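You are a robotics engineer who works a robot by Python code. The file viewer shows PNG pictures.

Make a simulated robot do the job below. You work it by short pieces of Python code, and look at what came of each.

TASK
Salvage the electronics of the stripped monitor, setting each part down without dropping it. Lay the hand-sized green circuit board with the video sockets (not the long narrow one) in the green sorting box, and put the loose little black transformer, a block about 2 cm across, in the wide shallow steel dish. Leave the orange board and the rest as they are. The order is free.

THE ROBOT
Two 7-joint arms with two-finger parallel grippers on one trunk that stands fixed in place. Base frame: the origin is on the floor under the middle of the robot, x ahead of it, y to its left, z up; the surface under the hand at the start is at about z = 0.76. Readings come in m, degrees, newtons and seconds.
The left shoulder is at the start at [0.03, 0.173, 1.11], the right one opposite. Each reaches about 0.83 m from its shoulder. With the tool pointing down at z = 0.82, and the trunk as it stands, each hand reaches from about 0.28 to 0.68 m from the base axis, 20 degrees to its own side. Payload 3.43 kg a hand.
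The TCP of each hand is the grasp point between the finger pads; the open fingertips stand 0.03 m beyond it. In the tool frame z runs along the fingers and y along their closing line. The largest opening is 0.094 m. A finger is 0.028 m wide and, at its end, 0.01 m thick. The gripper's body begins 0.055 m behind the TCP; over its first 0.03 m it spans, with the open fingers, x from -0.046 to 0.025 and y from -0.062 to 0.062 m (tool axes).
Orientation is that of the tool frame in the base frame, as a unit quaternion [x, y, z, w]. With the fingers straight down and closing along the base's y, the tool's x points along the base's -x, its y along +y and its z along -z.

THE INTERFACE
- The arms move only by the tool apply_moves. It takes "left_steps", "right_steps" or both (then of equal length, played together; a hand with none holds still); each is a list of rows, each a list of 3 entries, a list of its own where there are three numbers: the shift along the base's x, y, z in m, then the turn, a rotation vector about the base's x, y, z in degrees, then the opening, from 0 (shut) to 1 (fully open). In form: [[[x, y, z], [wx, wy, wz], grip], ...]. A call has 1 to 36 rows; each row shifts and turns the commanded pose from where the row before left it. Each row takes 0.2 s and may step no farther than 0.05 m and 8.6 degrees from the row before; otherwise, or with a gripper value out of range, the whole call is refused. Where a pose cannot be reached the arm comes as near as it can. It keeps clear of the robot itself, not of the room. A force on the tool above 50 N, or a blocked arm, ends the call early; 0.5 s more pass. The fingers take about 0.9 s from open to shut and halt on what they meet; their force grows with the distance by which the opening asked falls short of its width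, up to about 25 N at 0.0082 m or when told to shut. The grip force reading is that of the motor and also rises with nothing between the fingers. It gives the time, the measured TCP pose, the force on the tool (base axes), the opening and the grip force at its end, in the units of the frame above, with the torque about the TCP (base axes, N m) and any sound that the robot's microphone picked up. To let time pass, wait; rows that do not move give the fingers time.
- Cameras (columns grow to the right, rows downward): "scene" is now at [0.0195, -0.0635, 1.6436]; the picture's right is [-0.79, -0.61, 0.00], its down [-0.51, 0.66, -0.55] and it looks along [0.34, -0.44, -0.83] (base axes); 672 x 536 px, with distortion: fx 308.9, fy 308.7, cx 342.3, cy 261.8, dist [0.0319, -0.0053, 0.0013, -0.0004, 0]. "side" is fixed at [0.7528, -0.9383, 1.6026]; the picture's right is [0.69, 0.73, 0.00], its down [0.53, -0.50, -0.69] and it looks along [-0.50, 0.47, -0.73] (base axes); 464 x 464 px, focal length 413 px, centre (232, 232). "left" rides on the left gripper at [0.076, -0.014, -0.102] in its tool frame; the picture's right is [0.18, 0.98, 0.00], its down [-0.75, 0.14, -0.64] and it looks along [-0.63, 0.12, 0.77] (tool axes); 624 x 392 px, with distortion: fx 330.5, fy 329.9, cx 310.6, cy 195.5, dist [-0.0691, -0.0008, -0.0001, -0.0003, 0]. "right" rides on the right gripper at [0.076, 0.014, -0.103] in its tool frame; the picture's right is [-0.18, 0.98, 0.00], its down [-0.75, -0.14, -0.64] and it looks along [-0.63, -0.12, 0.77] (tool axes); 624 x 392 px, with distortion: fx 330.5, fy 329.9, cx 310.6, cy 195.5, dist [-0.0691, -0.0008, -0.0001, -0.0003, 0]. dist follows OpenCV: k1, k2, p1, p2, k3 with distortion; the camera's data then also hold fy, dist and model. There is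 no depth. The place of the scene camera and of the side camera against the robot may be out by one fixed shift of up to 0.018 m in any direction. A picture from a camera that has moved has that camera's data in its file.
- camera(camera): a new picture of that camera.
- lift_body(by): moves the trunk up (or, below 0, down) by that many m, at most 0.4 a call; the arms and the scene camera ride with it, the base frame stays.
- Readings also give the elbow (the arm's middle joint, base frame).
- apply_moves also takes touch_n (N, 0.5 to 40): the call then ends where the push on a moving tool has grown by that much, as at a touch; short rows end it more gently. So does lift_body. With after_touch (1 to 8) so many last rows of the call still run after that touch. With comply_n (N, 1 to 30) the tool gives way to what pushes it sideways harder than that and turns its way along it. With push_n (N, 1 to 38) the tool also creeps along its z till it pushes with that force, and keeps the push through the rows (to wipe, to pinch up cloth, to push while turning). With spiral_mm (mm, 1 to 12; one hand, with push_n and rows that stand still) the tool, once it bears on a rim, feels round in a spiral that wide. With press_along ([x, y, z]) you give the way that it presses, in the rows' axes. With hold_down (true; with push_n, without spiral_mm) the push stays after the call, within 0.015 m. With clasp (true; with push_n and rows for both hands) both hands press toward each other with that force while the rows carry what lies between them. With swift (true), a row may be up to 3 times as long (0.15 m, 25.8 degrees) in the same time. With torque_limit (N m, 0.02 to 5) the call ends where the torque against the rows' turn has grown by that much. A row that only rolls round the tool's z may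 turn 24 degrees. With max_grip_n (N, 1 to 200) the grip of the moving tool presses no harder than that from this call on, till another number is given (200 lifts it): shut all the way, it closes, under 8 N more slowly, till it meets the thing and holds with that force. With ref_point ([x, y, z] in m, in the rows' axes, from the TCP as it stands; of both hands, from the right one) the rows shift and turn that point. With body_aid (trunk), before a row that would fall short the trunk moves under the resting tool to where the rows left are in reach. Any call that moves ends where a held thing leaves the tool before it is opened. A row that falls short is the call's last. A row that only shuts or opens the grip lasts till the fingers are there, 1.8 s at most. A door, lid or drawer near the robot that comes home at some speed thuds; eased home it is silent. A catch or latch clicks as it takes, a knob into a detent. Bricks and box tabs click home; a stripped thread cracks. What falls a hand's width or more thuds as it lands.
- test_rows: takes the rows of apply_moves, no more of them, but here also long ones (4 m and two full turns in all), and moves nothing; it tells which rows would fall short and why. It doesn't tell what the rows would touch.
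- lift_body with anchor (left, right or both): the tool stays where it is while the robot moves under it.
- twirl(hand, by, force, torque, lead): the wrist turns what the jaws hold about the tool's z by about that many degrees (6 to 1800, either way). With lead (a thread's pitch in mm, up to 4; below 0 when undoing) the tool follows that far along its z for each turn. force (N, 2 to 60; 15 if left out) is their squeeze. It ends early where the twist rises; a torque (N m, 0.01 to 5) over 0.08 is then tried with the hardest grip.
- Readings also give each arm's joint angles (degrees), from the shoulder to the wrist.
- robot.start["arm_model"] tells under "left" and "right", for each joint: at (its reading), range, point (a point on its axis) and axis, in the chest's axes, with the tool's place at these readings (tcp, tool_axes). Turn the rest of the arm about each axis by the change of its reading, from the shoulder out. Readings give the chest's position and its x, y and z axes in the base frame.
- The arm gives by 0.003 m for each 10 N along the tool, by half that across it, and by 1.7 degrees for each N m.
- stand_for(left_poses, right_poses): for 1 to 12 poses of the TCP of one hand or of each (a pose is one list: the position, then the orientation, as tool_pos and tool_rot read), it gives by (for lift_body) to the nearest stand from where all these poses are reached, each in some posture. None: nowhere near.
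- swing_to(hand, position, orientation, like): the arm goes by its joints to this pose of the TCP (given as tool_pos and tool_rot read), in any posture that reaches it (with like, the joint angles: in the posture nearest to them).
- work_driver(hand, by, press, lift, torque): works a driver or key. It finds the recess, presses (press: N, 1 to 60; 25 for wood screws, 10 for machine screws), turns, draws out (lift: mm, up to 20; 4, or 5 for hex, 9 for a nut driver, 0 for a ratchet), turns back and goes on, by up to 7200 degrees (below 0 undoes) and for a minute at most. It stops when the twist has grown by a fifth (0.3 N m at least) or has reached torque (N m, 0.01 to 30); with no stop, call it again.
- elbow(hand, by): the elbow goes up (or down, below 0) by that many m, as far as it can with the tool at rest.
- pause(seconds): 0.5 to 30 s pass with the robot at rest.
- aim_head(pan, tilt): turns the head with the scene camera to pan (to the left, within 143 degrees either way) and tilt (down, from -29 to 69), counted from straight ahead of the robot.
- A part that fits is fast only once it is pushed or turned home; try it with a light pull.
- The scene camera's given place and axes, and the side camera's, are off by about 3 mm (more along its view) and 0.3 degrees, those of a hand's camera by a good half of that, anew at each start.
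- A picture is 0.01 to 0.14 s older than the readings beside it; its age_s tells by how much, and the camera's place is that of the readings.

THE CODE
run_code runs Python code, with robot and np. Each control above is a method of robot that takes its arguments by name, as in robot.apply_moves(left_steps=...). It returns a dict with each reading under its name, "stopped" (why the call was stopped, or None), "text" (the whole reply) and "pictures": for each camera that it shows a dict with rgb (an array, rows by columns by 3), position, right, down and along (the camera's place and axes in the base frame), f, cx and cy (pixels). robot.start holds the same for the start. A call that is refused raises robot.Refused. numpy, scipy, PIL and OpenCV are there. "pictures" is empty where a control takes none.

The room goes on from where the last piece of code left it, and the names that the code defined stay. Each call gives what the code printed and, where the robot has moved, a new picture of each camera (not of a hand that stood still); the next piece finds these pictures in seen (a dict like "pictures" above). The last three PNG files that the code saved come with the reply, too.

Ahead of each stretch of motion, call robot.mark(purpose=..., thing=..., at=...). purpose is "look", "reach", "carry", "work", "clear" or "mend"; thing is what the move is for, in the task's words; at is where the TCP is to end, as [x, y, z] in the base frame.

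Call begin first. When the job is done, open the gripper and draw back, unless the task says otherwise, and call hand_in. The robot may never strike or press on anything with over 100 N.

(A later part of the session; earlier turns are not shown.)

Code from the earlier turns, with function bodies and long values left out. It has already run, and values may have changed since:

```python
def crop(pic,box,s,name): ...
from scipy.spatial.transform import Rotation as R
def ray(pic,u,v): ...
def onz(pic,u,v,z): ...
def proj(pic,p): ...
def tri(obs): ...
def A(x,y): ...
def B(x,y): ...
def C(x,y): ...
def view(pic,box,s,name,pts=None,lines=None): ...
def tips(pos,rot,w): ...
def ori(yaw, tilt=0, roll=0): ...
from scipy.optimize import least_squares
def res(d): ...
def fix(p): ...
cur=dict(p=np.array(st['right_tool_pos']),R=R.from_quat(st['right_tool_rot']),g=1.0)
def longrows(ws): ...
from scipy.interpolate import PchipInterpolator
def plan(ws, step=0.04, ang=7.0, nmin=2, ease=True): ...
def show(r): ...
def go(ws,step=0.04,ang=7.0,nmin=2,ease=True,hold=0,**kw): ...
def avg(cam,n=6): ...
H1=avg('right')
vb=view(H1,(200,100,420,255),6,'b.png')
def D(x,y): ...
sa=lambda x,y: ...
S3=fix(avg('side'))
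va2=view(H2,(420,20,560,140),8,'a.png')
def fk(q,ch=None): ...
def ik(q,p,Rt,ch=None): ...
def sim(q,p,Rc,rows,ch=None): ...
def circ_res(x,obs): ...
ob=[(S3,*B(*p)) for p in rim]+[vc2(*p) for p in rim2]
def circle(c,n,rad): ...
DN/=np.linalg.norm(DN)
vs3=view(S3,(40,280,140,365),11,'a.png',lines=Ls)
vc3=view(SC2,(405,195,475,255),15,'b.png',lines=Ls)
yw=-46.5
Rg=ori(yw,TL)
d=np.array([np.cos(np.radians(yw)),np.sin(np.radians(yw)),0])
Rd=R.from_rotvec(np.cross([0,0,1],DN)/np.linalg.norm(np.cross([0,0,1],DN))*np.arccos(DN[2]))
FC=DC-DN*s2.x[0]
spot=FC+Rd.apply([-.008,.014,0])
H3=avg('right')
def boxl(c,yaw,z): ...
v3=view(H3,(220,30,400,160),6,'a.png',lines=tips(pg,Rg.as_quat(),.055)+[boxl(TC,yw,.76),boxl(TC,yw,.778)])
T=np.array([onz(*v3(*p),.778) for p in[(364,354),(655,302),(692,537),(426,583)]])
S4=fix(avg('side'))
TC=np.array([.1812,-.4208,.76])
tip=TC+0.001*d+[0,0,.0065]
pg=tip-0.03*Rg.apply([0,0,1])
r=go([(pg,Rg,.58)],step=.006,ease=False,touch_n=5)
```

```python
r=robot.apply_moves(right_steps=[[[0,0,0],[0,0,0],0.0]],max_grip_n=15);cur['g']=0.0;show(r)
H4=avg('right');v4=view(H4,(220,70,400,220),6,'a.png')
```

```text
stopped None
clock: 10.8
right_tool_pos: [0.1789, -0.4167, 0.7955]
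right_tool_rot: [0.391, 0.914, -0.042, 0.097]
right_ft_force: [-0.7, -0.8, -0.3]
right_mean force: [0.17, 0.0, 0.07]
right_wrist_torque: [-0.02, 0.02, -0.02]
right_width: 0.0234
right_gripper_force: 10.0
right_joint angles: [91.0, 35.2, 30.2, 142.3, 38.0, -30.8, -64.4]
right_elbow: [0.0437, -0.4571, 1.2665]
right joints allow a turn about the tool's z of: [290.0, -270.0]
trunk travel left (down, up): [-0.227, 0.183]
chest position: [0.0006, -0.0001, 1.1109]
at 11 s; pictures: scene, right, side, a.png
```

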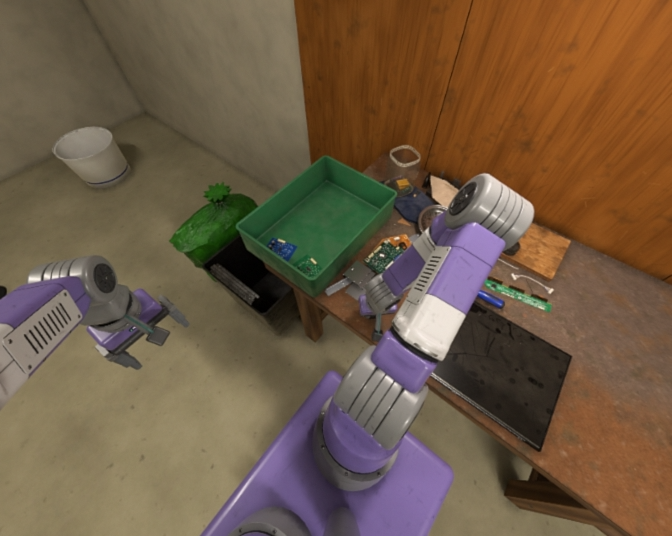

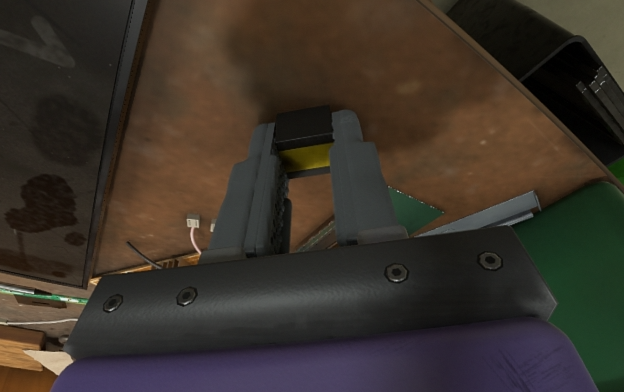

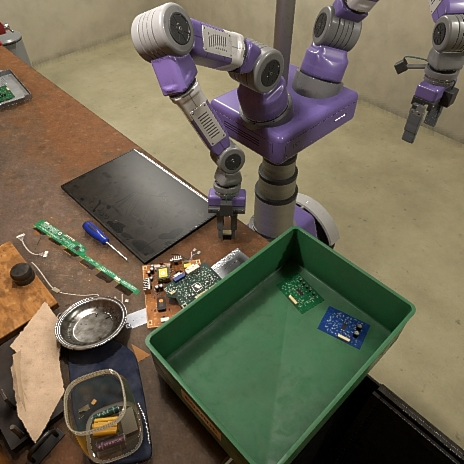

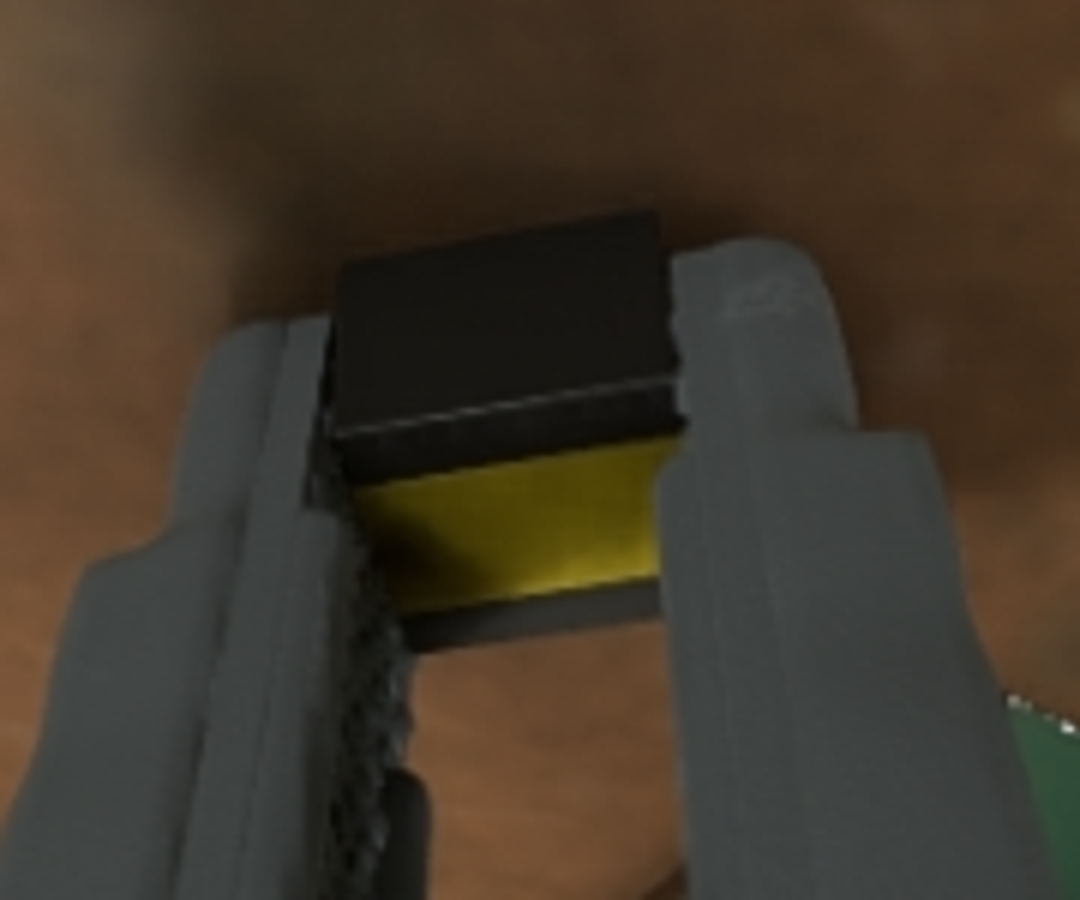

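```python
q0=np.array(r['right_joint angles']);pgm=np.array(r['right_tool_pos']);cur['p']=pgm.copy()
Rrel=Rd*R.from_euler('z',-84-yw,degrees=True)
pp=spot+Rrel.apply(pg-TC);Rp=Rrel*Rg
pa=pp+np.array([-.002,.004,.045])
q1=ik(q0,pgm+[0,-.012,.045],Rg)
q3=ik([85,45,15,62,0,30,-20],pa,Rp);print(q1,q3)
qm=q1+(q3-q1)*.33;pm,Rm,_=fk(qm);print(pm);qm=ik(qm,np.array([.185,-.57,.89]),Rm);print(qm)
f=PchipInterpolator([0,.16,.48,1],np.array([q0,q1,qm,q3]))
n=20;w=np.array([min(1,(i+1)/3,(n-i)/4) for i in range(n)]);t=np.r_[0,np.cumsum(w)]/w.sum()
PS=[fk(f(min(x,1)))[:2] for x in t];PS[0]=(cur['p'],cur['R'])
rc=[[list(map(float,PS[i+1][0]-PS[i][0])),list(map(float,(PS[i+1][1]*PS[i][1].inv()).as_rotvec(degrees=True))),0.0] for i in range(n)]
def sim2(q,p,Rc,rows,k=4,quiet=False):
    p=np.array(p,float);mx=0
    for w in rows:
        qq=q.copy()
        for j in range(k):
            p=p+np.array(w[0])/k;Rc=R.from_rotvec(np.array(w[1])/k,degrees=True)*Rc;q=ik(q,p,Rc)
        mx=max(mx,np.abs(qq-q).max())
        if not quiet:print(p.round(3),Rc.apply([0,0,1]).round(2),q.round(0),'step',np.abs(qq-q).max().round(1))
    return q
sim2(q0,cur['p'],cur['R'],rc);print(robot.test_rows(right_steps=rc)['text'])
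```

```text
[ 89.3889  23.5067  28.8141 143.3826  46.4501 -20.7998 -69.1287] [79.7594 49.4205  2.0987 57.497   2.0039 31.6214  2.6867]
[ 0.2308 -0.5774  0.8278]
[ 98.7333  19.8187  26.9612 122.1757  30.1151   3.7484 -45.9973]
[ 0.179 -0.419  0.804] [ 0.14 -0.15 -0.98] [ 90.  33.  30. 143.  39. -30. -65.] step 1.9
[ 0.177 -0.423  0.817] [ 0.13 -0.16 -0.98] [ 90.  30.  29. 143.  42. -27. -67.] step 3.6
[ 0.177 -0.429  0.833] [ 0.13 -0.17 -0.98] [ 89.  25.  29. 143.  45. -24. -68.] step 4.4
[ 0.18  -0.428  0.841] [ 0.15 -0.14 -0.98] [ 89.  23.  29. 143.  46. -20. -69.] step 3.7
[ 0.183 -0.435  0.846] [ 0.18 -0.13 -0.98] [ 91.  22.  29. 142.  46. -16. -68.] step 4.0
[ 0.186 -0.458  0.852] [ 0.22 -0.13 -0.97] [ 95.  22.  30. 139.  45. -12. -67.] step 4.3
[ 0.187 -0.49   0.861] [ 0.26 -0.16 -0.95] [ 98.  21.  31. 134.  45.  -7. -66.] step 4.5
[ 0.185 -0.525  0.872] [ 0.29 -0.19 -0.94] [ 99.  20.  29. 129.  47.  -2. -65.] step 5.0
[ 0.184 -0.558  0.885] [ 0.31 -0.22 -0.92] [ 96.  19.  24. 124.  48.   3. -64.] step 5.1
[ 0.187 -0.587  0.897] [ 0.33 -0.24 -0.91] [ 92.  19.  19. 119.  47.   8. -61.] step 5.9
[ 0.188 -0.615  0.907] [ 0.35 -0.25 -0.9 ] [ 88.  20.  13. 114.  45.  12. -56.] step 5.5
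[ 0.185 -0.643  0.912] [ 0.35 -0.27 -0.9 ] [ 85.  21.   8. 108.  43.  16. -51.] step 5.9
[ 0.181 -0.672  0.913] [ 0.35 -0.28 -0.89] [ 83.  24.   4. 101.  40.  19. -46.] step 6.5
[ 0.174 -0.7    0.91 ] [ 0.34 -0.29 -0.9 ] [ 81.  27.   0.  94.  38.  23. -40.] step 6.9
[ 0.168 -0.727  0.902] [ 0.31 -0.3  -0.9 ] [ 79.  31.  -4.  87.  36.  26. -35.] step 7.4
[ 0.163 -0.753  0.891] [ 0.28 -0.31 -0.91] [ 76.  36.  -8.  79.  34.  28. -29.] step 7.9
[ 0.163 -0.777  0.877] [ 0.24 -0.32 -0.92] [ 74.  42. -12.  71.  32.  31. -22.] step 8.3
[ 0.167 -0.793  0.865] [ 0.21 -0.33 -0.92] [ 72.  46. -16.  64.  31.  32. -17.] step 6.5
[ 0.172 -0.803  0.858] [ 0.18 -0.34 -0.92] [ 71.  49. -18.  60.  29.  33. -14.] step 4.5
[ 0.176 -0.808  0.854] [ 0.17 -0.35 -0.92] [ 70.  51. -19.  57.  29.  34. -12.] step 2.3
every row is in reach
at 11 s; pictures: scene, side
```

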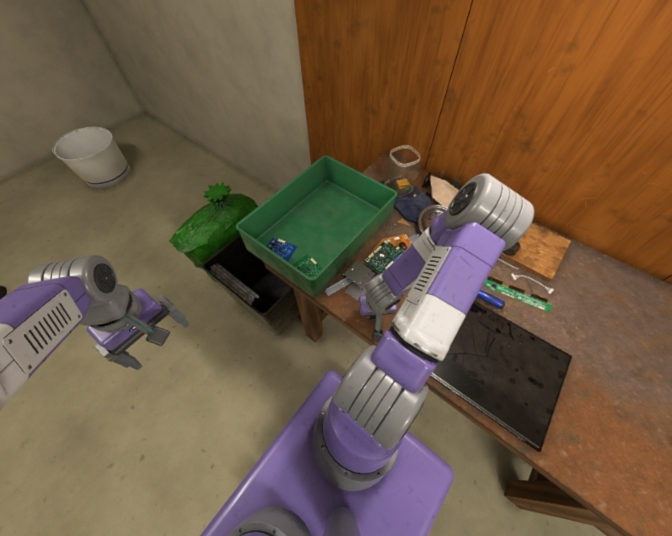

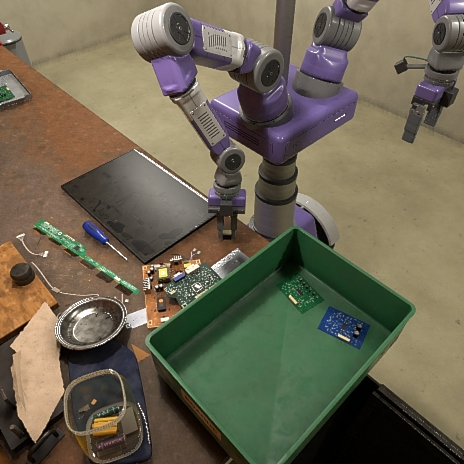

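```python
robot.mark(purpose='carry',thing='little black transformer to the steel dish',at=list(map(float,pp)))
r=robot.apply_moves(right_steps=rc);show(r)
cur.update(p=PS[-1][0],R=PS[-1][1])
```

```text
stopped None
clock: 15.1
right_tool_pos: [0.1768, -0.8072, 0.8553]
right_tool_rot: [0.661, 0.723, -0.069, 0.186]
right_ft_force: [-0.8, -0.4, -0.7]
right_wrist_torque: [-0.01, 0.0, 0.0]
right_width: 0.0231
right_gripper_force: 14.5
right_joint angles: [69.7, 50.3, -19.0, 57.9, 29.5, 33.7, -12.7]
right_elbow: [0.1114, -0.4754, 1.1898]
right joints allow a turn about the tool's z of: [200.0, -200.0]
trunk travel left (down, up): [-0.227, 0.183]
chest position: [0.0007, -0.0002, 1.1104]
at 15 s; pictures: scene, right, side
```

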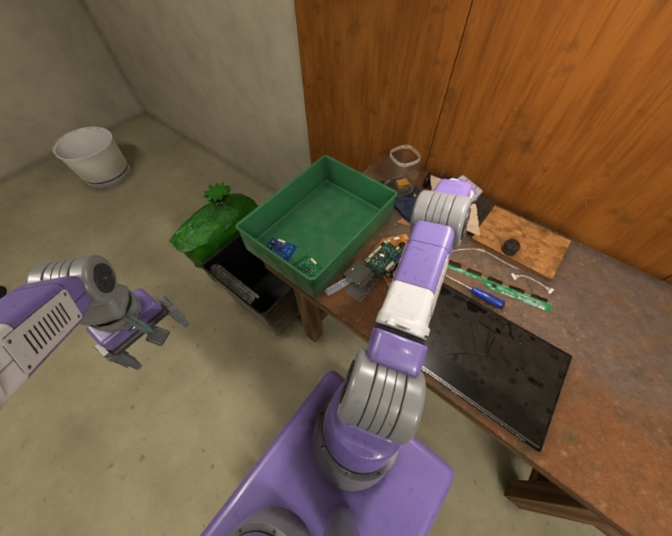

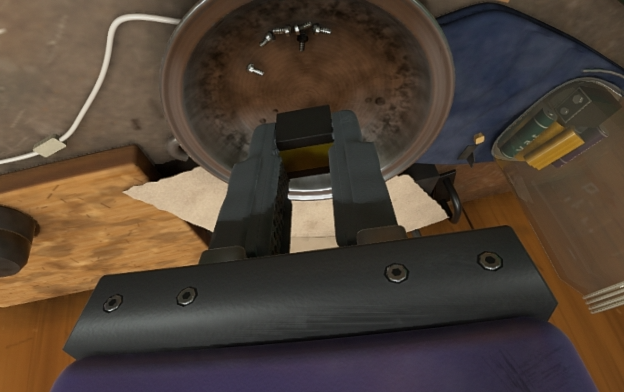

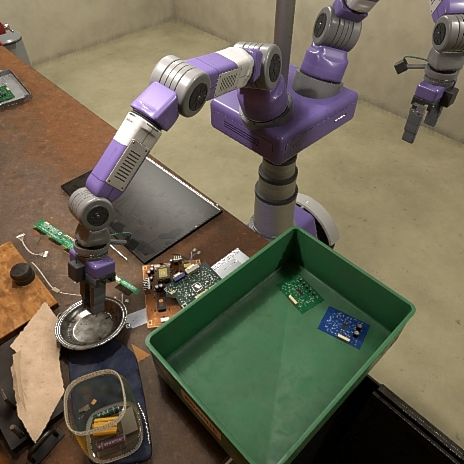

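```python
H5=avg('right')
rim3=[(H5,161,85),(H5,170,42),(H5,197,3),(H5,172,130),(H5,200,163),(H5,310,200),(H5,410,167),(H5,442,128),(H5,456,80),(H5,445,33),(H5,420,2)]
s=least_squares(circ_res,[.19,-.83,.8,0,0,.075],args=(ob+rim3*3,));print(s.x,np.abs(s.fun).max())
DC2=s.x[:3];DN2=np.array([s.x[3],s.x[4],1]);DN2/=np.linalg.norm(DN2)
def foot(sp): return [sp+Rrel.apply(p-TC) for p in boxl(TC,yw,.76)]
spot2=FC+Rd.apply([-.002,.005,0])
v5=view(H5,(140,0,480,220),4,'a.png',lines=[circle(DC2,DN2,s.x[5]),circle(DC2-.018*DN2,DN2,.0427),foot(spot),foot(spot2)])
print(tri([(H5,256,70),vc3(547,595)]),tri([(H5,256,70),vs3(622,383)]))
```

```text
[ 0.1881 -0.8336  0.7964 -0.1711  0.1357  0.0775] 0.004962202123062295
(array([ 0.1642, -0.8156,  0.7723]), [0.0001, 0.0001]) (array([ 0.1653, -0.8126,  0.7744]), [0.0014, 0.0014])
at 15 s; pictures: a.png
```

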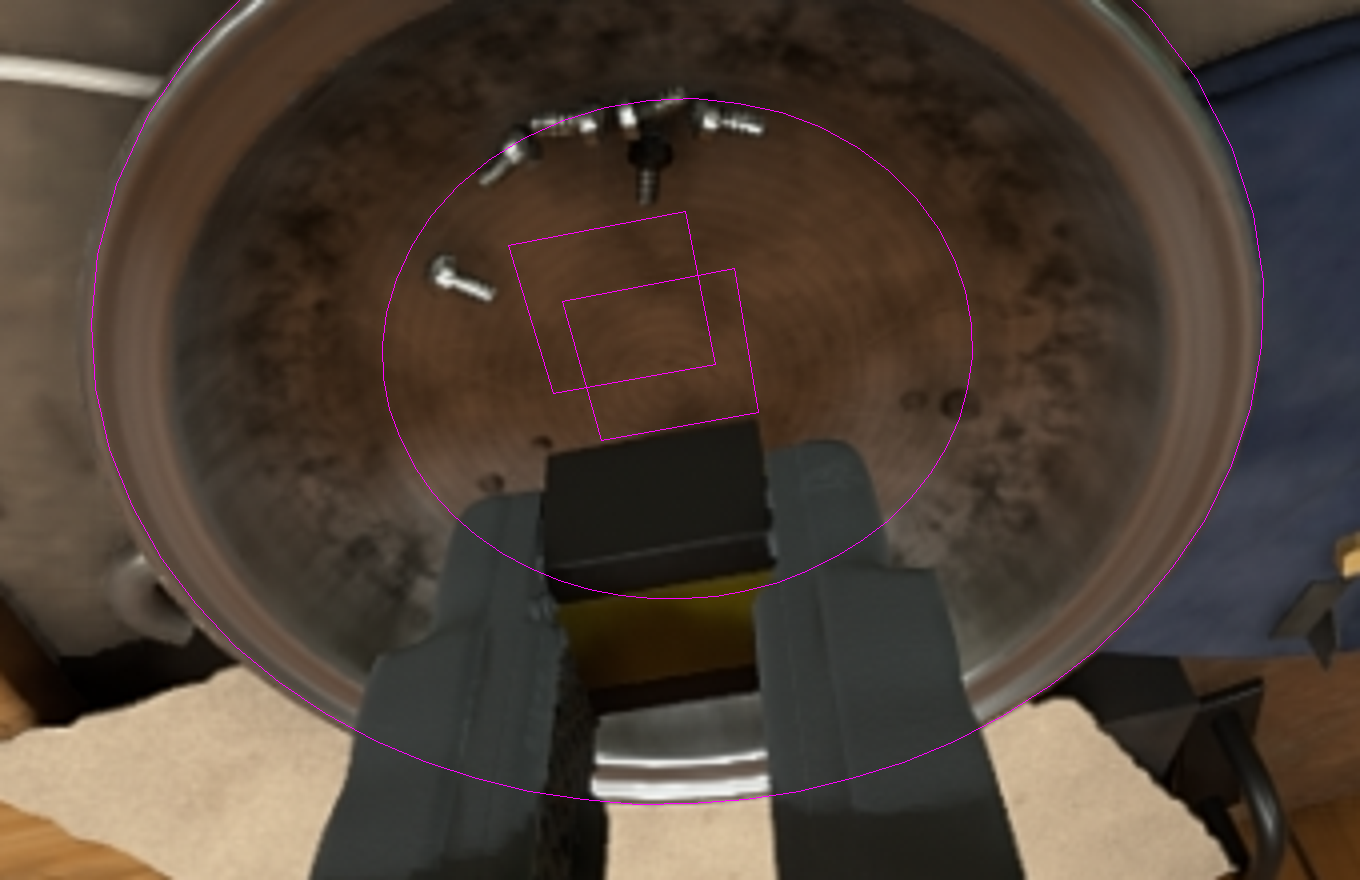

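```python
pp2=spot2+Rrel.apply(pg-TC);cur['p']=np.array(r['right_tool_pos']);print(pp2)
a=pp2+DN*.008
rw=plan([(a,cur['R'],0.0)],step=.005,ease=False)+[[list(map(float,-DN*.002)),[0,0,0],0.0]]*8
print(robot.test_rows(right_steps=rw)['text'])
robot.mark(purpose='carry',thing='little black transformer to the steel dish',at=list(map(float,pp2)))
r=robot.apply_moves(right_steps=rw,touch_n=2.0);show(r)
cur.update(p=np.array(r['right_tool_pos']))
```

```text
[ 0.1834 -0.8206  0.8117]
every row is in reach
stopped stopped in row 12 (right hand): the force on the tool changed by as much as was asked; the commanded pose now lies on the row's line, as far along as the tool got
clock: 18.0
right_tool_pos: [0.181, -0.8201, 0.8151]
right_tool_rot: [0.661, 0.724, -0.068, 0.186]
right_ft_force: [-1.3, -0.1, 0.5]
right_wrist_torque: [0.04, 0.03, -0.02]
right_width: 0.0231
right_gripper_force: 14.7
right_joint angles: [71.5, 59.2, -19.0, 46.7, 29.7, 35.7, -10.6]
right_elbow: [0.1125, -0.4852, 1.139]
right joints allow a turn about the tool's z of: [190.0, -190.0]
trunk travel left (down, up): [-0.226, 0.184]
chest position: [0.0007, -0.0, 1.1104]
stopped in row 12 (right hand): the force on the tool changed by as much as was asked; the commanded pose now lies on the row's line, as far along as the tool got
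at 18 s; pictures: scene, right, side
```

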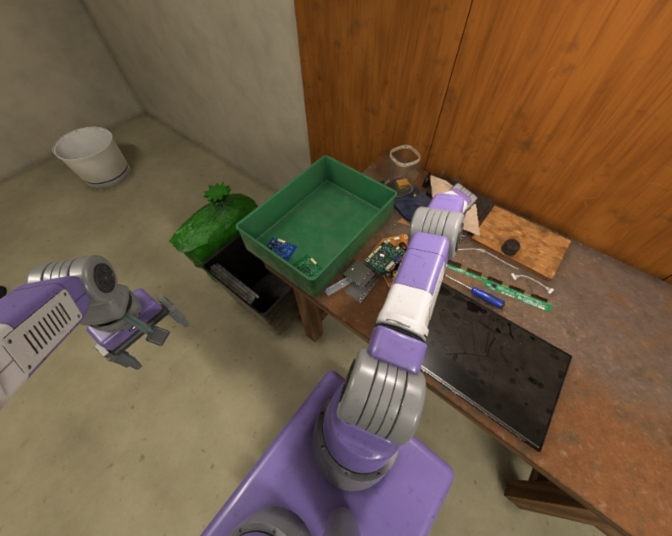

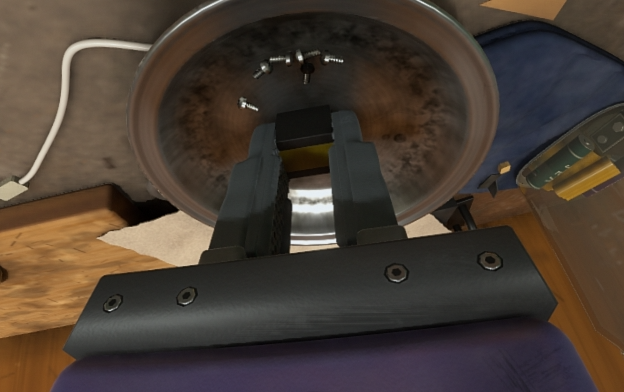

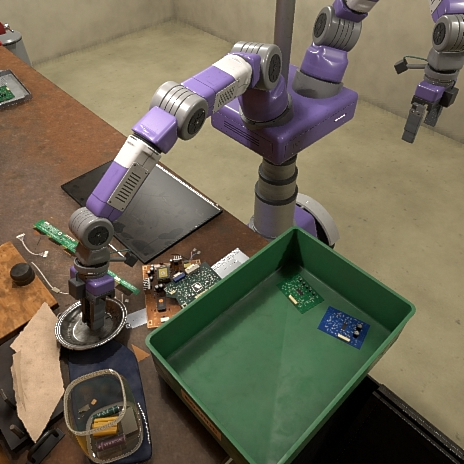

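```python
H6=avg('right')
v6=view(H6,(220,30,400,190),6,'a.png');v5=view(H5,(220,0,400,160),6,'b.png')
rr=robot.pause(seconds=0.6);show(rr)
```

```text
stopped None
clock: 18.6
right_tool_pos: [0.1811, -0.8202, 0.8151]
right_tool_rot: [0.661, 0.723, -0.069, 0.187]
right_ft_force: [0.4, 0.3, -0.5]
right_mean force: [0.0, 0.04, 0.1]
right_wrist_torque: [-0.01, 0.01, 0.0]
right_width: 0.0231
right_gripper_force: 14.4
right_joint angles: [71.5, 59.1, -19.0, 46.8, 29.7, 35.6, -10.6]
right_elbow: [0.1125, -0.4852, 1.139]
trunk travel left (down, up): [-0.226, 0.184]
chest position: [0.0007, -0.0001, 1.1104]
at 19 s; pictures: scene, side, a.png, b.png
```

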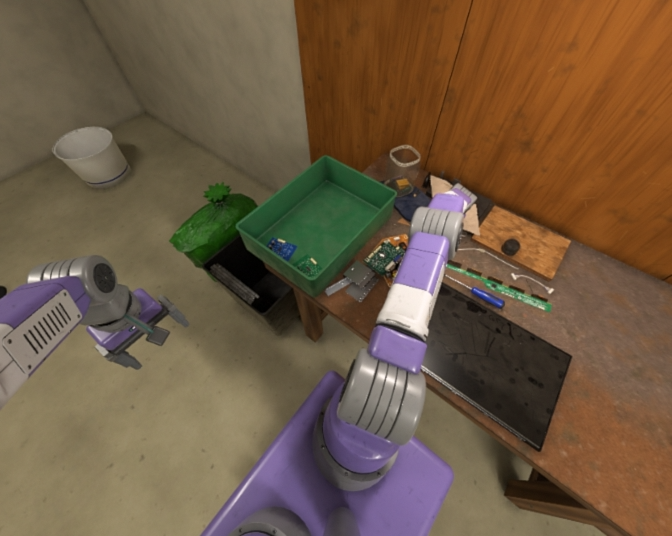

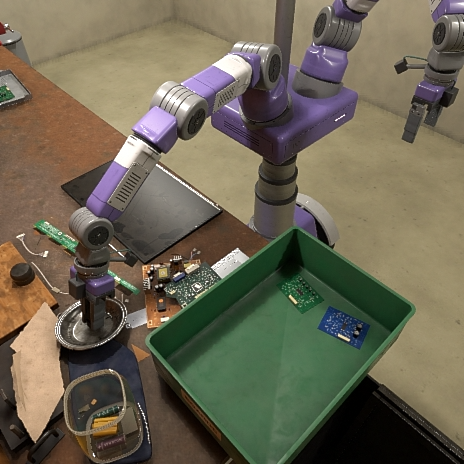

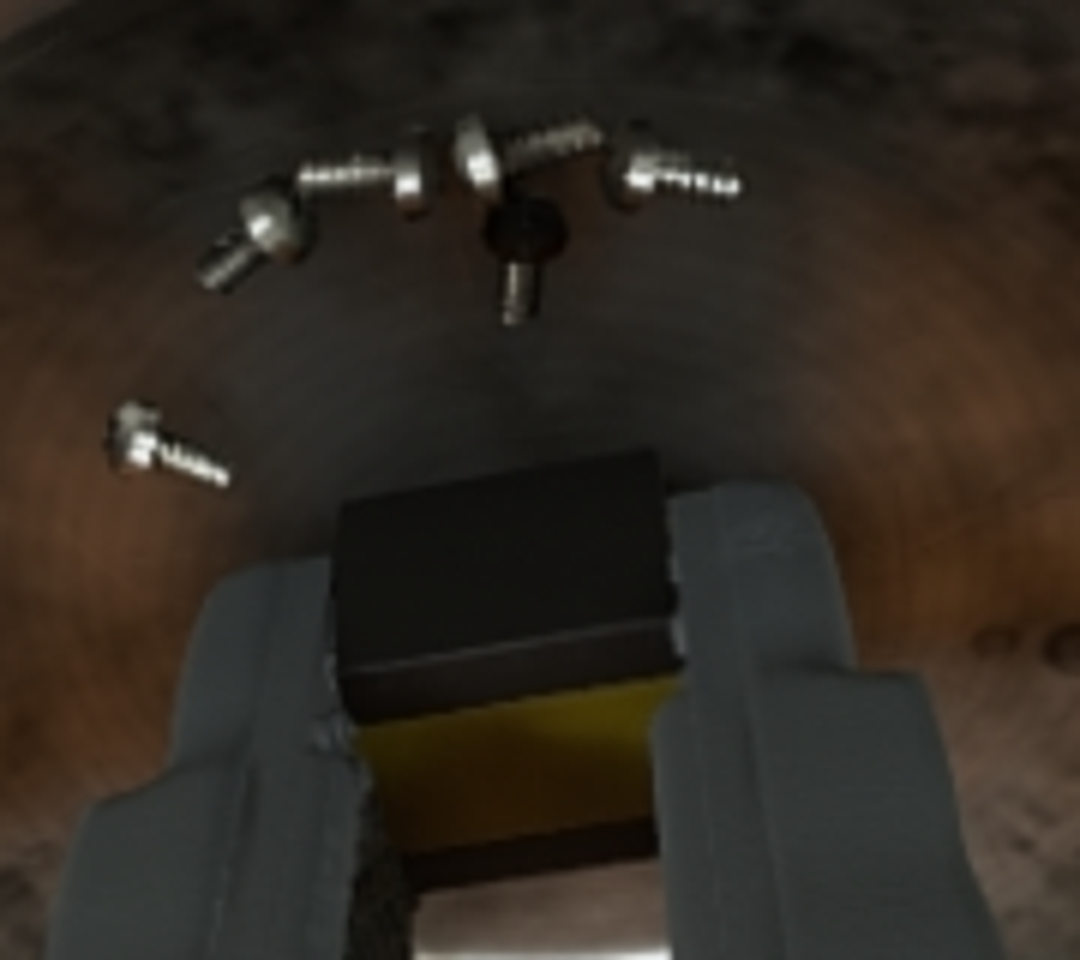

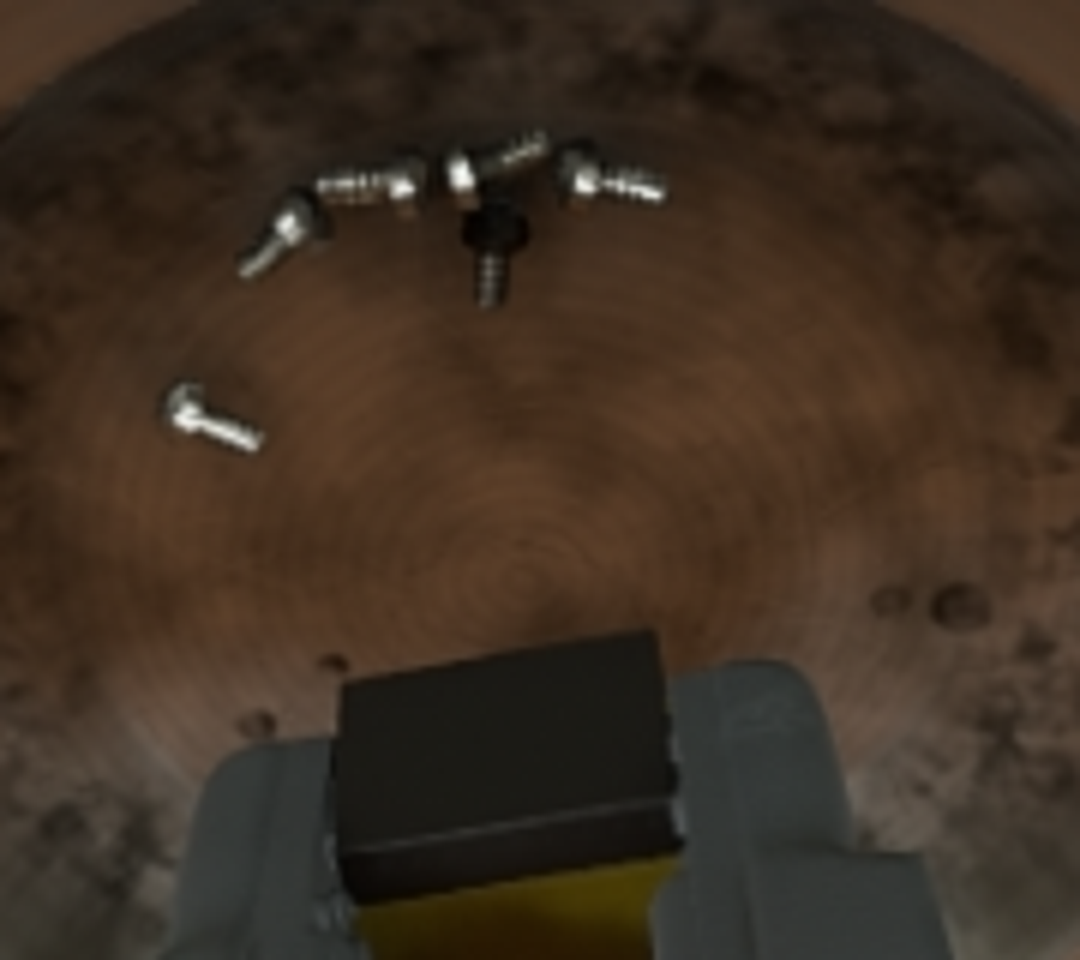

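```python
bot=np.array(r['right_tool_pos'])-Rrel.apply(pgm-TC);print('underside',bot)
for a,b in[((228,479),(260,443)),((514,322),(488,305)),((740,186),(665,191)),((995,640),(890,600)),((208,282),(245,272)),((1072,645),(960,606))]:
    p,e=tri([v6(*a),v5(*b)]);print(p,e,'below underside',round(float((bot-p)@DN),4))
# scale-based distance
def ang(o1,o2): return np.arccos(ray(*o1)[1]@ray(*o2)[1])
for gap in(-.002,0,.002,.004,.008):
    c=bot-DN*gap
    def onp(o):
        p,dd=ray(*o);return p+dd*((c-p)@DN)/(dd@DN)
    print(gap,np.linalg.norm(onp(v6(228,479))-onp(v6(995,640))),np.linalg.norm(onp(v5(260,443))-onp(v5(890,600))))
```

```text
underside [ 0.1858 -0.8298  0.781 ]
[ 0.1669 -0.8078  0.7853] [0.0007, 0.0007] below underside -0.0104
[ 0.187  -0.7988  0.7857] [0.0007, 0.0007] below underside -0.0089
[ 0.2024 -0.7937  0.7827] [0.0007, 0.0007] below underside -0.0043
[ 0.2235 -0.8384  0.7876] [0.0006, 0.0006] below underside 0.0006
[ 0.1687 -0.7922  0.7848] [0.0006, 0.0006] below underside -0.0119
[ 0.231  -0.8416  0.7872] [0.0008, 0.0008] below underside 0.0027
-0.002 0.06110169549115809 0.06095936987648627
0 0.06214186054058252 0.061728632270944786
0.002 0.0631820255900069 0.062497894665403265
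0.004 0.06422219063943138 0.06326715705986179
0.008 0.06630252073828026 0.06480568184877876
at 19 s; pictures: none, as the robot has not moved
```

```python
up=cur['p']+np.array([-.002,.025,.055])
robot.mark(purpose='clear',thing='little black transformer in the steel dish',at=list(map(float,up)))
r=robot.apply_moves(right_steps=[[[0,0,0],[0,0,0],0.42]]);cur['g']=.42;print(r['right_width'],r['stopped'])
r=go([(up,cur['R'],.42)],step=.022)
```

```text
0.0393 None
5 rows
stopped None
clock: 21.0
right_tool_pos: [0.1813, -0.7946, 0.8708]
right_tool_rot: [0.661, 0.724, -0.069, 0.184]
right_ft_force: [0.8, -0.9, -1.1]
right_wrist_torque: [-0.01, -0.01, -0.02]
right_width: 0.0393
right_gripper_force: 0.0
right_joint angles: [68.0, 46.3, -19.3, 63.4, 28.6, 32.3, -12.4]
right_elbow: [0.117, -0.4702, 1.2152]
right joints allow a turn about the tool's z of: [200.0, -200.0]
trunk travel left (down, up): [-0.226, 0.184]
chest position: [0.0007, -0.0, 1.1104]
at 21 s; pictures: scene, right, side
```

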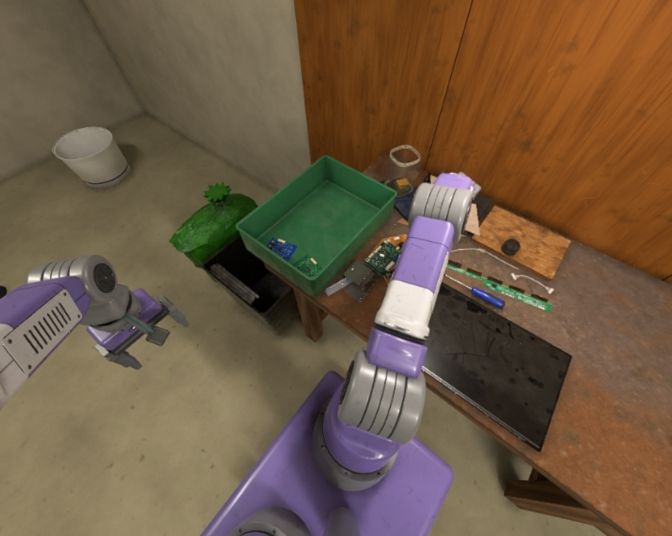

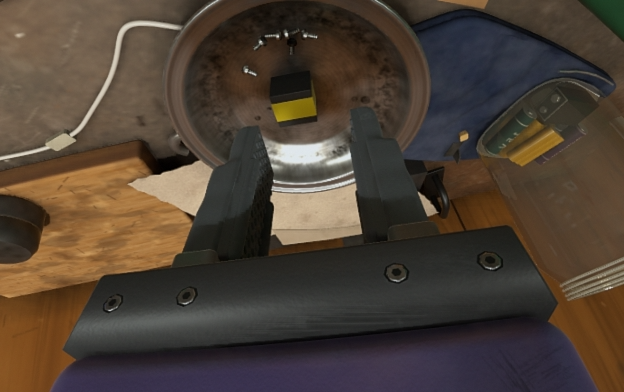

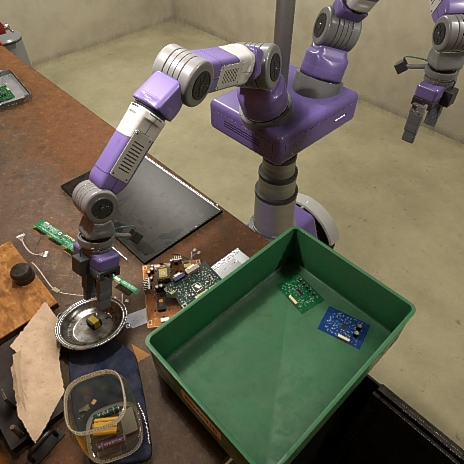

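```python
cur['p']=np.array(r['right_tool_pos'])
pb=np.array([.228,-.578,.885]);Rb=ori(-96.5,0)
ws=[([.205,-.69,.893],ori(-90,11),.42),(pb,Rb,.42)]
rows=plan(ws,step=.03,ang=4)
q=sim2(np.array(r['right_joint angles']),cur['p'],cur['R'],rows)
t_=robot.test_rows(right_steps=rows)['text'];print(t_)
if q[1]>15 and q[5]>15 and 'every row' in t_:
    robot.mark(purpose='reach',thing='green circuit board with the video sockets',at=list(map(float,pb)))
    r=go(ws,step=.03,ang=4)
    H7=avg('right');v7=view(H7,(200,0,520,230),4,'a.png')
```

```text
[ 0.183 -0.786  0.874] [ 0.16 -0.33 -0.93] [ 66.  45. -21.  66.  28.  32. -11.] step 2.5
[ 0.188 -0.768  0.88 ] [ 0.13 -0.31 -0.94] [ 62.  43. -24.  70.  26.  32.  -7.] step 4.2
[ 0.194 -0.741  0.887] [ 0.08 -0.27 -0.96] [ 57.  40. -28.  76.  23.  33.  -2.] step 5.7
[ 0.2   -0.715  0.891] [ 0.04 -0.23 -0.97] [ 51.  38. -32.  80.  20.  34.   3.] step 5.7
[ 0.206 -0.688  0.893] [-0.   -0.19 -0.98] [ 46.  37. -36.  84.  18.  35.   8.] step 5.3
[ 0.211 -0.66   0.893] [-0.   -0.14 -0.99] [ 43.  35. -37.  89.  18.  36.  11.] step 4.4
[ 0.217 -0.633  0.892] [-0.   -0.09 -1.  ] [ 40.  34. -37.  93.  18.  36.  13.] step 4.2
[ 0.223 -0.606  0.89 ] [-0.   -0.05 -1.  ] [ 37.  32. -38.  97.  18.  36.  16.] step 4.0
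[ 0.226 -0.587  0.887] [-0.   -0.02 -1.  ] [ 35.  32. -38.  99.  18.  36.  17.] step 2.5
[ 0.228 -0.578  0.885] [-0. -0. -1.] [ 35.  32. -38. 101.  18.  36.  18.] step 1.2
every row is in reach
10 rows
stopped None
clock: 23.4
right_tool_pos: [0.227, -0.5779, 0.8847]
right_tool_rot: [0.747, 0.664, 0.001, 0.0]
right_ft_force: [0.4, 0.1, 0.3]
right_wrist_torque: [0.01, -0.01, 0.0]
right_width: 0.0393
right_gripper_force: 0.2
right_joint angles: [35.4, 31.2, -37.3, 100.6, 17.8, 36.0, 18.4]
right_elbow: [0.1736, -0.3822, 1.3089]
right joints allow a turn about the tool's z of: [190.0, -250.0]
trunk travel left (down, up): [-0.226, 0.184]
chest position: [0.0008, -0.0, 1.1104]
at 23 s; pictures: scene, right, side, a.png
```

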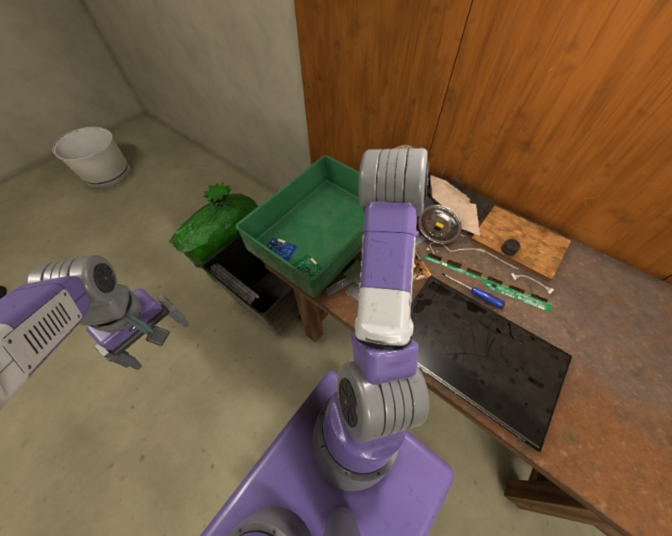

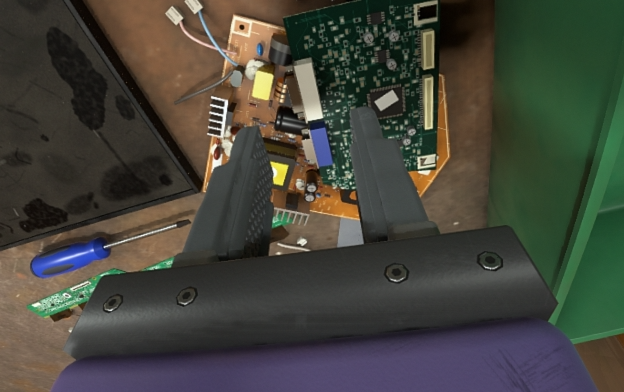

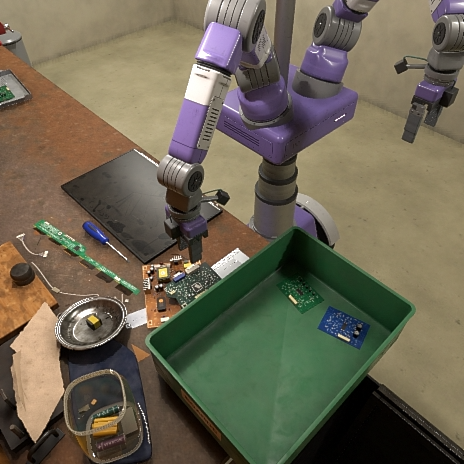

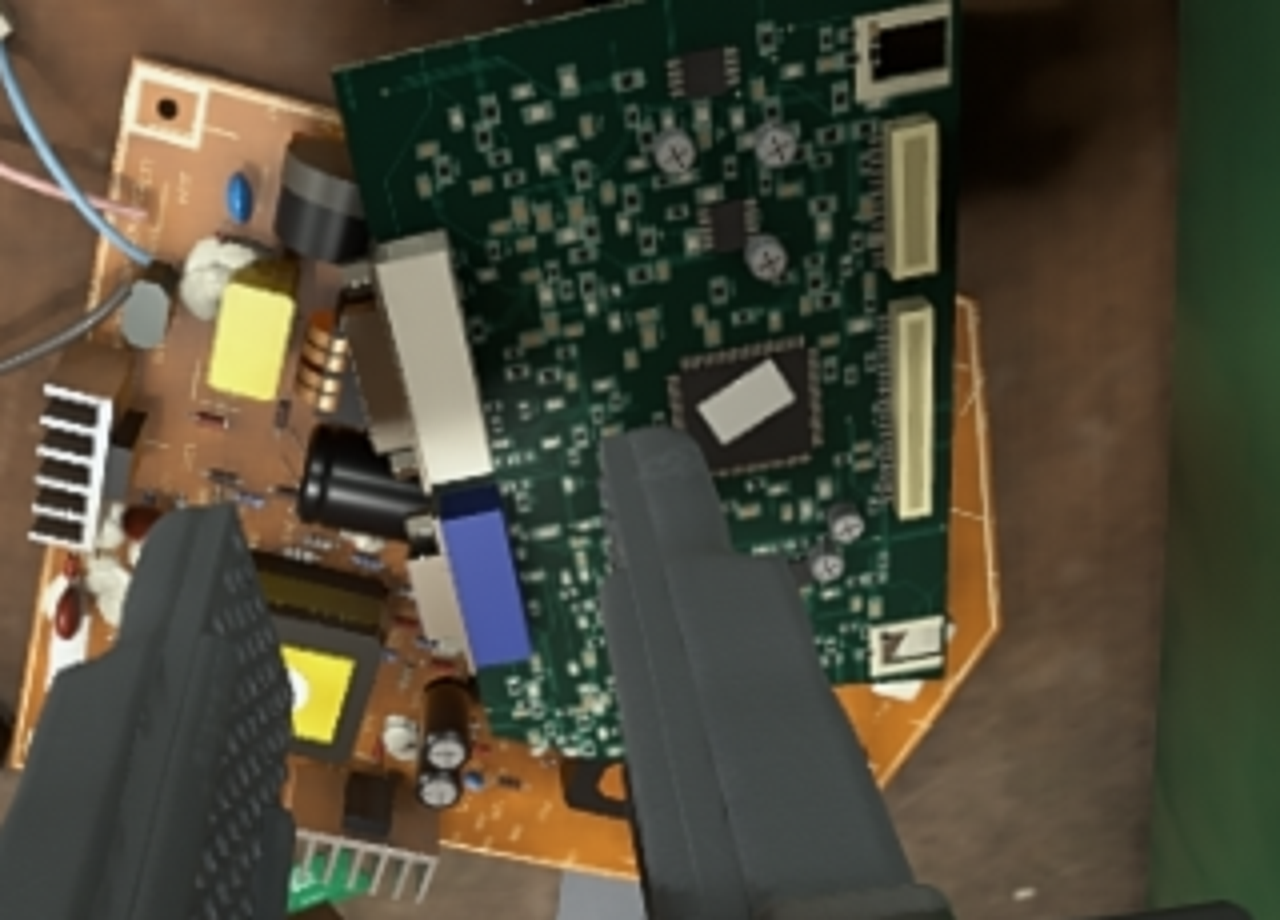

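```python
w7=view(H7,(250,40,350,180),8,'a.png');w1=view(H1,(265,135,355,220),12,'b.png')
pairs=dict(corner=((333,72),(876,286)),hole1=((908,50),(1135,548)),hole2=((910,645),(746,805)),far=((943,678),(745,833)),chip=((746,402),(842,630)),
 dvi_a=((376,265),(783,427)),dvi_b=((448,250),(820,452)),dvi_c=((492,472),(665,568)),dvi_d=((428,484),(630,543)),
 vga_a=((441,521),(606,563)),vga_b=((502,510),(645,592)),vga_c=((530,658),(543,669)),vga_d=((476,666),(505,648)),
 yel=((252,342),(593,320)),ohole=((167,108),(707,103)),cap1=((447,750),(355,637)),cap2=((438,790),(311,657)),coil=((325,362),(612,368)),choke=((320,195),(745,315)))
G={}
for k,(a,b) in pairs.items():
    G[k],e=tri([v7(*a),vb(*b)]);print(k,G[k],e)
```

```text
corner [ 0.224  -0.5363  0.7893] [0.0007, 0.0007]
hole1 [ 0.2997 -0.5561  0.7906] [0.0006, 0.0006]
hole2 [ 0.2901 -0.6542  0.7924] [0.0001, 0.0001]
far [ 0.2952 -0.6619  0.7935] [0.0006, 0.0006]
chip [ 0.2693 -0.5993  0.7933] [0.0004, 0.0004]
dvi_a [ 0.2228 -0.5593  0.8012] [0.0011, 0.0011]
dvi_b [ 0.2326 -0.5614  0.7992] [0.0006, 0.0006]
dvi_c [ 0.2287 -0.5966  0.7995] [0.0001, 0.0001]
dvi_d [ 0.2192 -0.5942  0.801 ] [0.0007, 0.0007]
vga_a [ 0.2191 -0.6011  0.8005] [0.0007, 0.0007]
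vga_b [ 0.2286 -0.6026  0.8008] [0.0001, 0.0001]
vga_c [ 0.2258 -0.6303  0.801 ] [0.0007, 0.0007]
vga_d [ 0.2167 -0.6286  0.8015] [0.0009, 0.0009]
yel [ 0.1968 -0.5713  0.7817] [0.0004, 0.0004]
ohole [ 0.1945 -0.5372  0.7656] [0.0006, 0.0006]
cap1 [ 0.2026 -0.6574  0.7856] [0.0002, 0.0002]
cap2 [ 0.1981 -0.6657  0.7867] [0.0002, 0.0002]
coil [ 0.2062 -0.579   0.7801] [0.0, 0.0]
choke [ 0.2148 -0.5539  0.7843] [0.0009, 0.0009]
at 23 s; pictures: a.png, b.png
```

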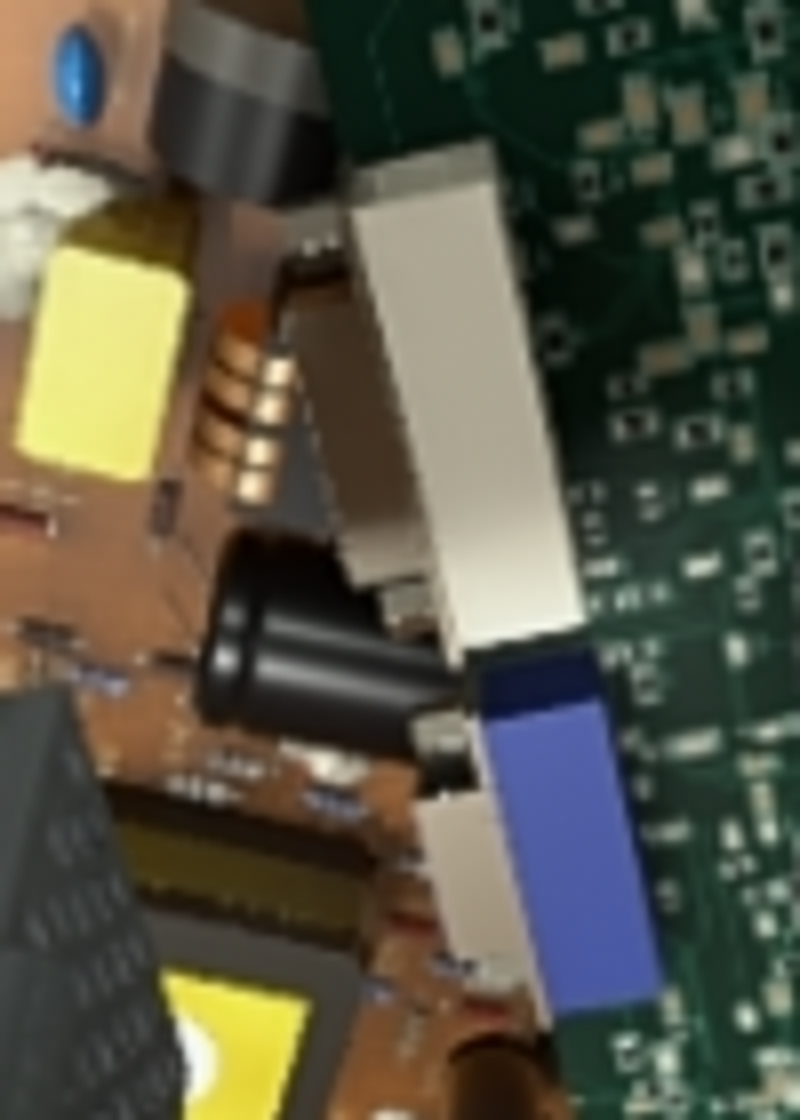

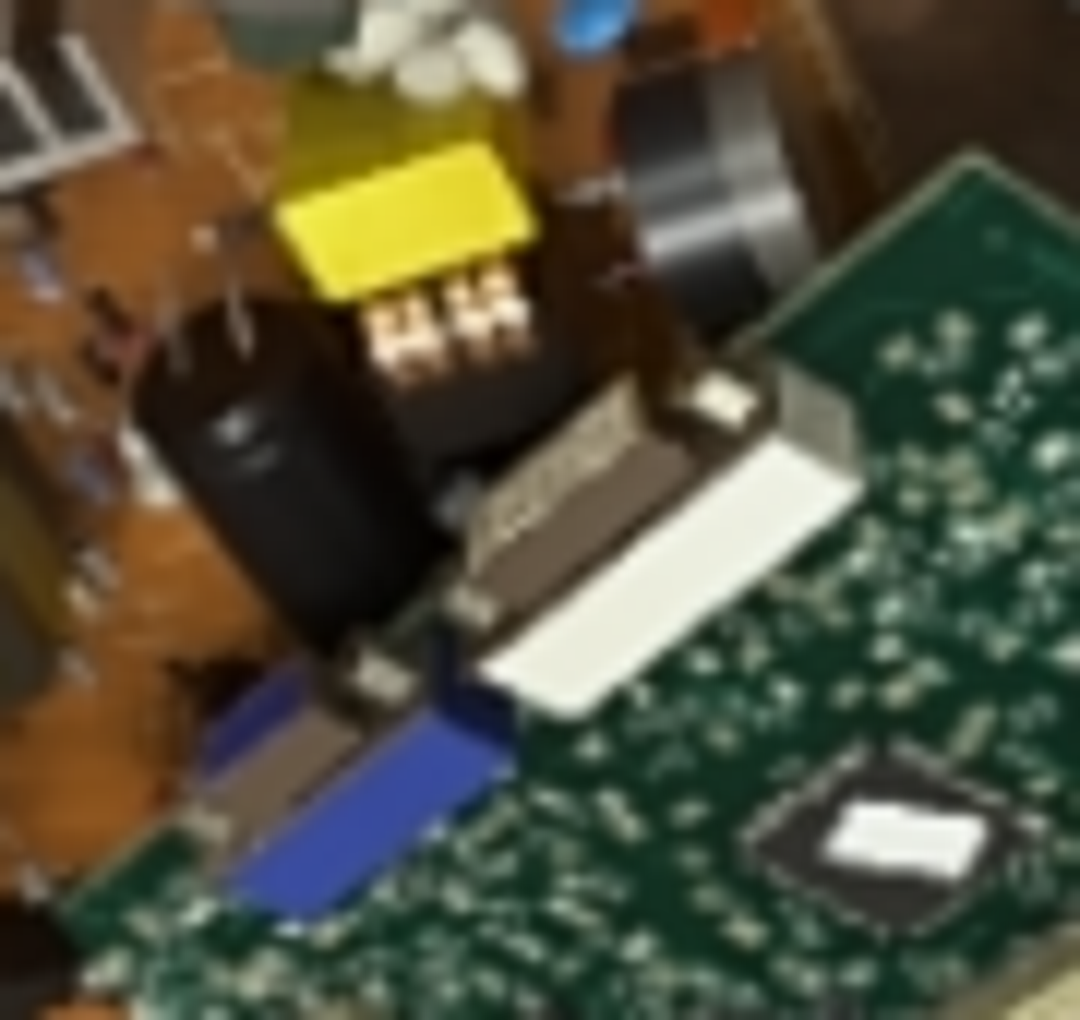

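```python
for z in(.797,.80):
    Dv=np.array([onz(*w7(*p),z) for p in[(352,210),(497,178),(585,622),(455,647)]]);sh=np.array([onz(*w7(*p),z-.001) for p in[(285,312),(352,585)]])
    print(Dv,sh,np.degrees(np.arctan2(*(Dv[2]-Dv[1])[1::-1])))
z=.7985
Dv=np.array([onz(*w7(*p),z) for p in[(352,210),(497,178),(585,622),(455,647)]]);sh=np.array([onz(*w7(*p),z-.001) for p in[(285,312),(352,585)]])
e=[onz(*v7(*p),.788) for p in[(333,72),(494,736),(958,5),(943,678)]];print(e,np.degrees(np.arctan2(*(e[1]-e[0])[1::-1])),np.degrees(np.arctan2(*(e[3]-e[2])[1::-1])))
gc=((Dv[1]+Dv[2])/2+sh.mean(0))/2;print(gc,np.linalg.norm((Dv[1]+Dv[2])/2-sh.mean(0)))
db=np.array([np.cos(np.radians(-96.5)),np.sin(np.radians(-96.5)),0])
pgb=np.r_[gc[:2],.788+.03]+db*.002
view(H7,(230,20,400,180),6,'a.png',lines=tips(pgb,Rb.as_quat(),.039))
cur['p']=np.array(r['right_tool_pos'])
q=sim2(np.array(r['right_joint angles']),cur['p'],cur['R'],plan([(pgb,Rb,.42)],step=.015))
```

```text
[[ 0.2216 -0.5615  0.797 ]
 [ 0.2322 -0.5625  0.797 ]
 [ 0.2285 -0.5976  0.797 ]
 [ 0.2181 -0.5966  0.797 ]] [[ 0.2144 -0.5674  0.796 ]
 [ 0.2119 -0.5895  0.796 ]] -95.92504811910432
[[ 0.2221 -0.5606  0.8   ]
 [ 0.2325 -0.5616  0.8   ]
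 [ 0.2289 -0.5961  0.8   ]
 [ 0.2186 -0.5951  0.8   ]] [[ 0.2149 -0.5664  0.799 ]
 [ 0.2125 -0.5882  0.799 ]] -95.92504811910436
[array([ 0.2235, -0.5372,  0.788 ]), array([ 0.2126, -0.6553,  0.788 ]), array([ 0.3073, -0.5534,  0.788 ]), array([ 0.2964, -0.6671,  0.788 ])] -95.26256426881244 -95.51258726296436
[ 0.222  -0.5787  0.798 ] 0.017201340751482348
[ 0.227 -0.578  0.88 ] [ 0.  0. -1.] [ 36.  32. -37. 101.  18.  35.  18.] step 0.8
[ 0.226 -0.578  0.871] [ 0.  0. -1.] [ 37.  33. -36. 101.  19.  34.  17.] step 1.1
[ 0.225 -0.579  0.858] [ 0.  0. -1.] [ 38.  35. -35. 100.  20.  33.  16.] step 1.7
[ 0.224 -0.58   0.845] [ 0.  0. -1.] [ 40.  36. -34. 100.  21.  32.  15.] step 1.7
[ 0.223 -0.58   0.831] [ 0.  0. -1.] [ 41.  38. -32.  99.  22.  30.  14.] step 1.7
[ 0.222 -0.58   0.822] [ 0.  0. -1.] [ 42.  39. -32.  99.  22.  29.  14.] step 1.1
[ 0.222 -0.581  0.818] [ 0.  0. -1.] [ 43.  40. -31.  99.  23.  29.  14.] step 0.6
at 23 s; pictures: a.png
```

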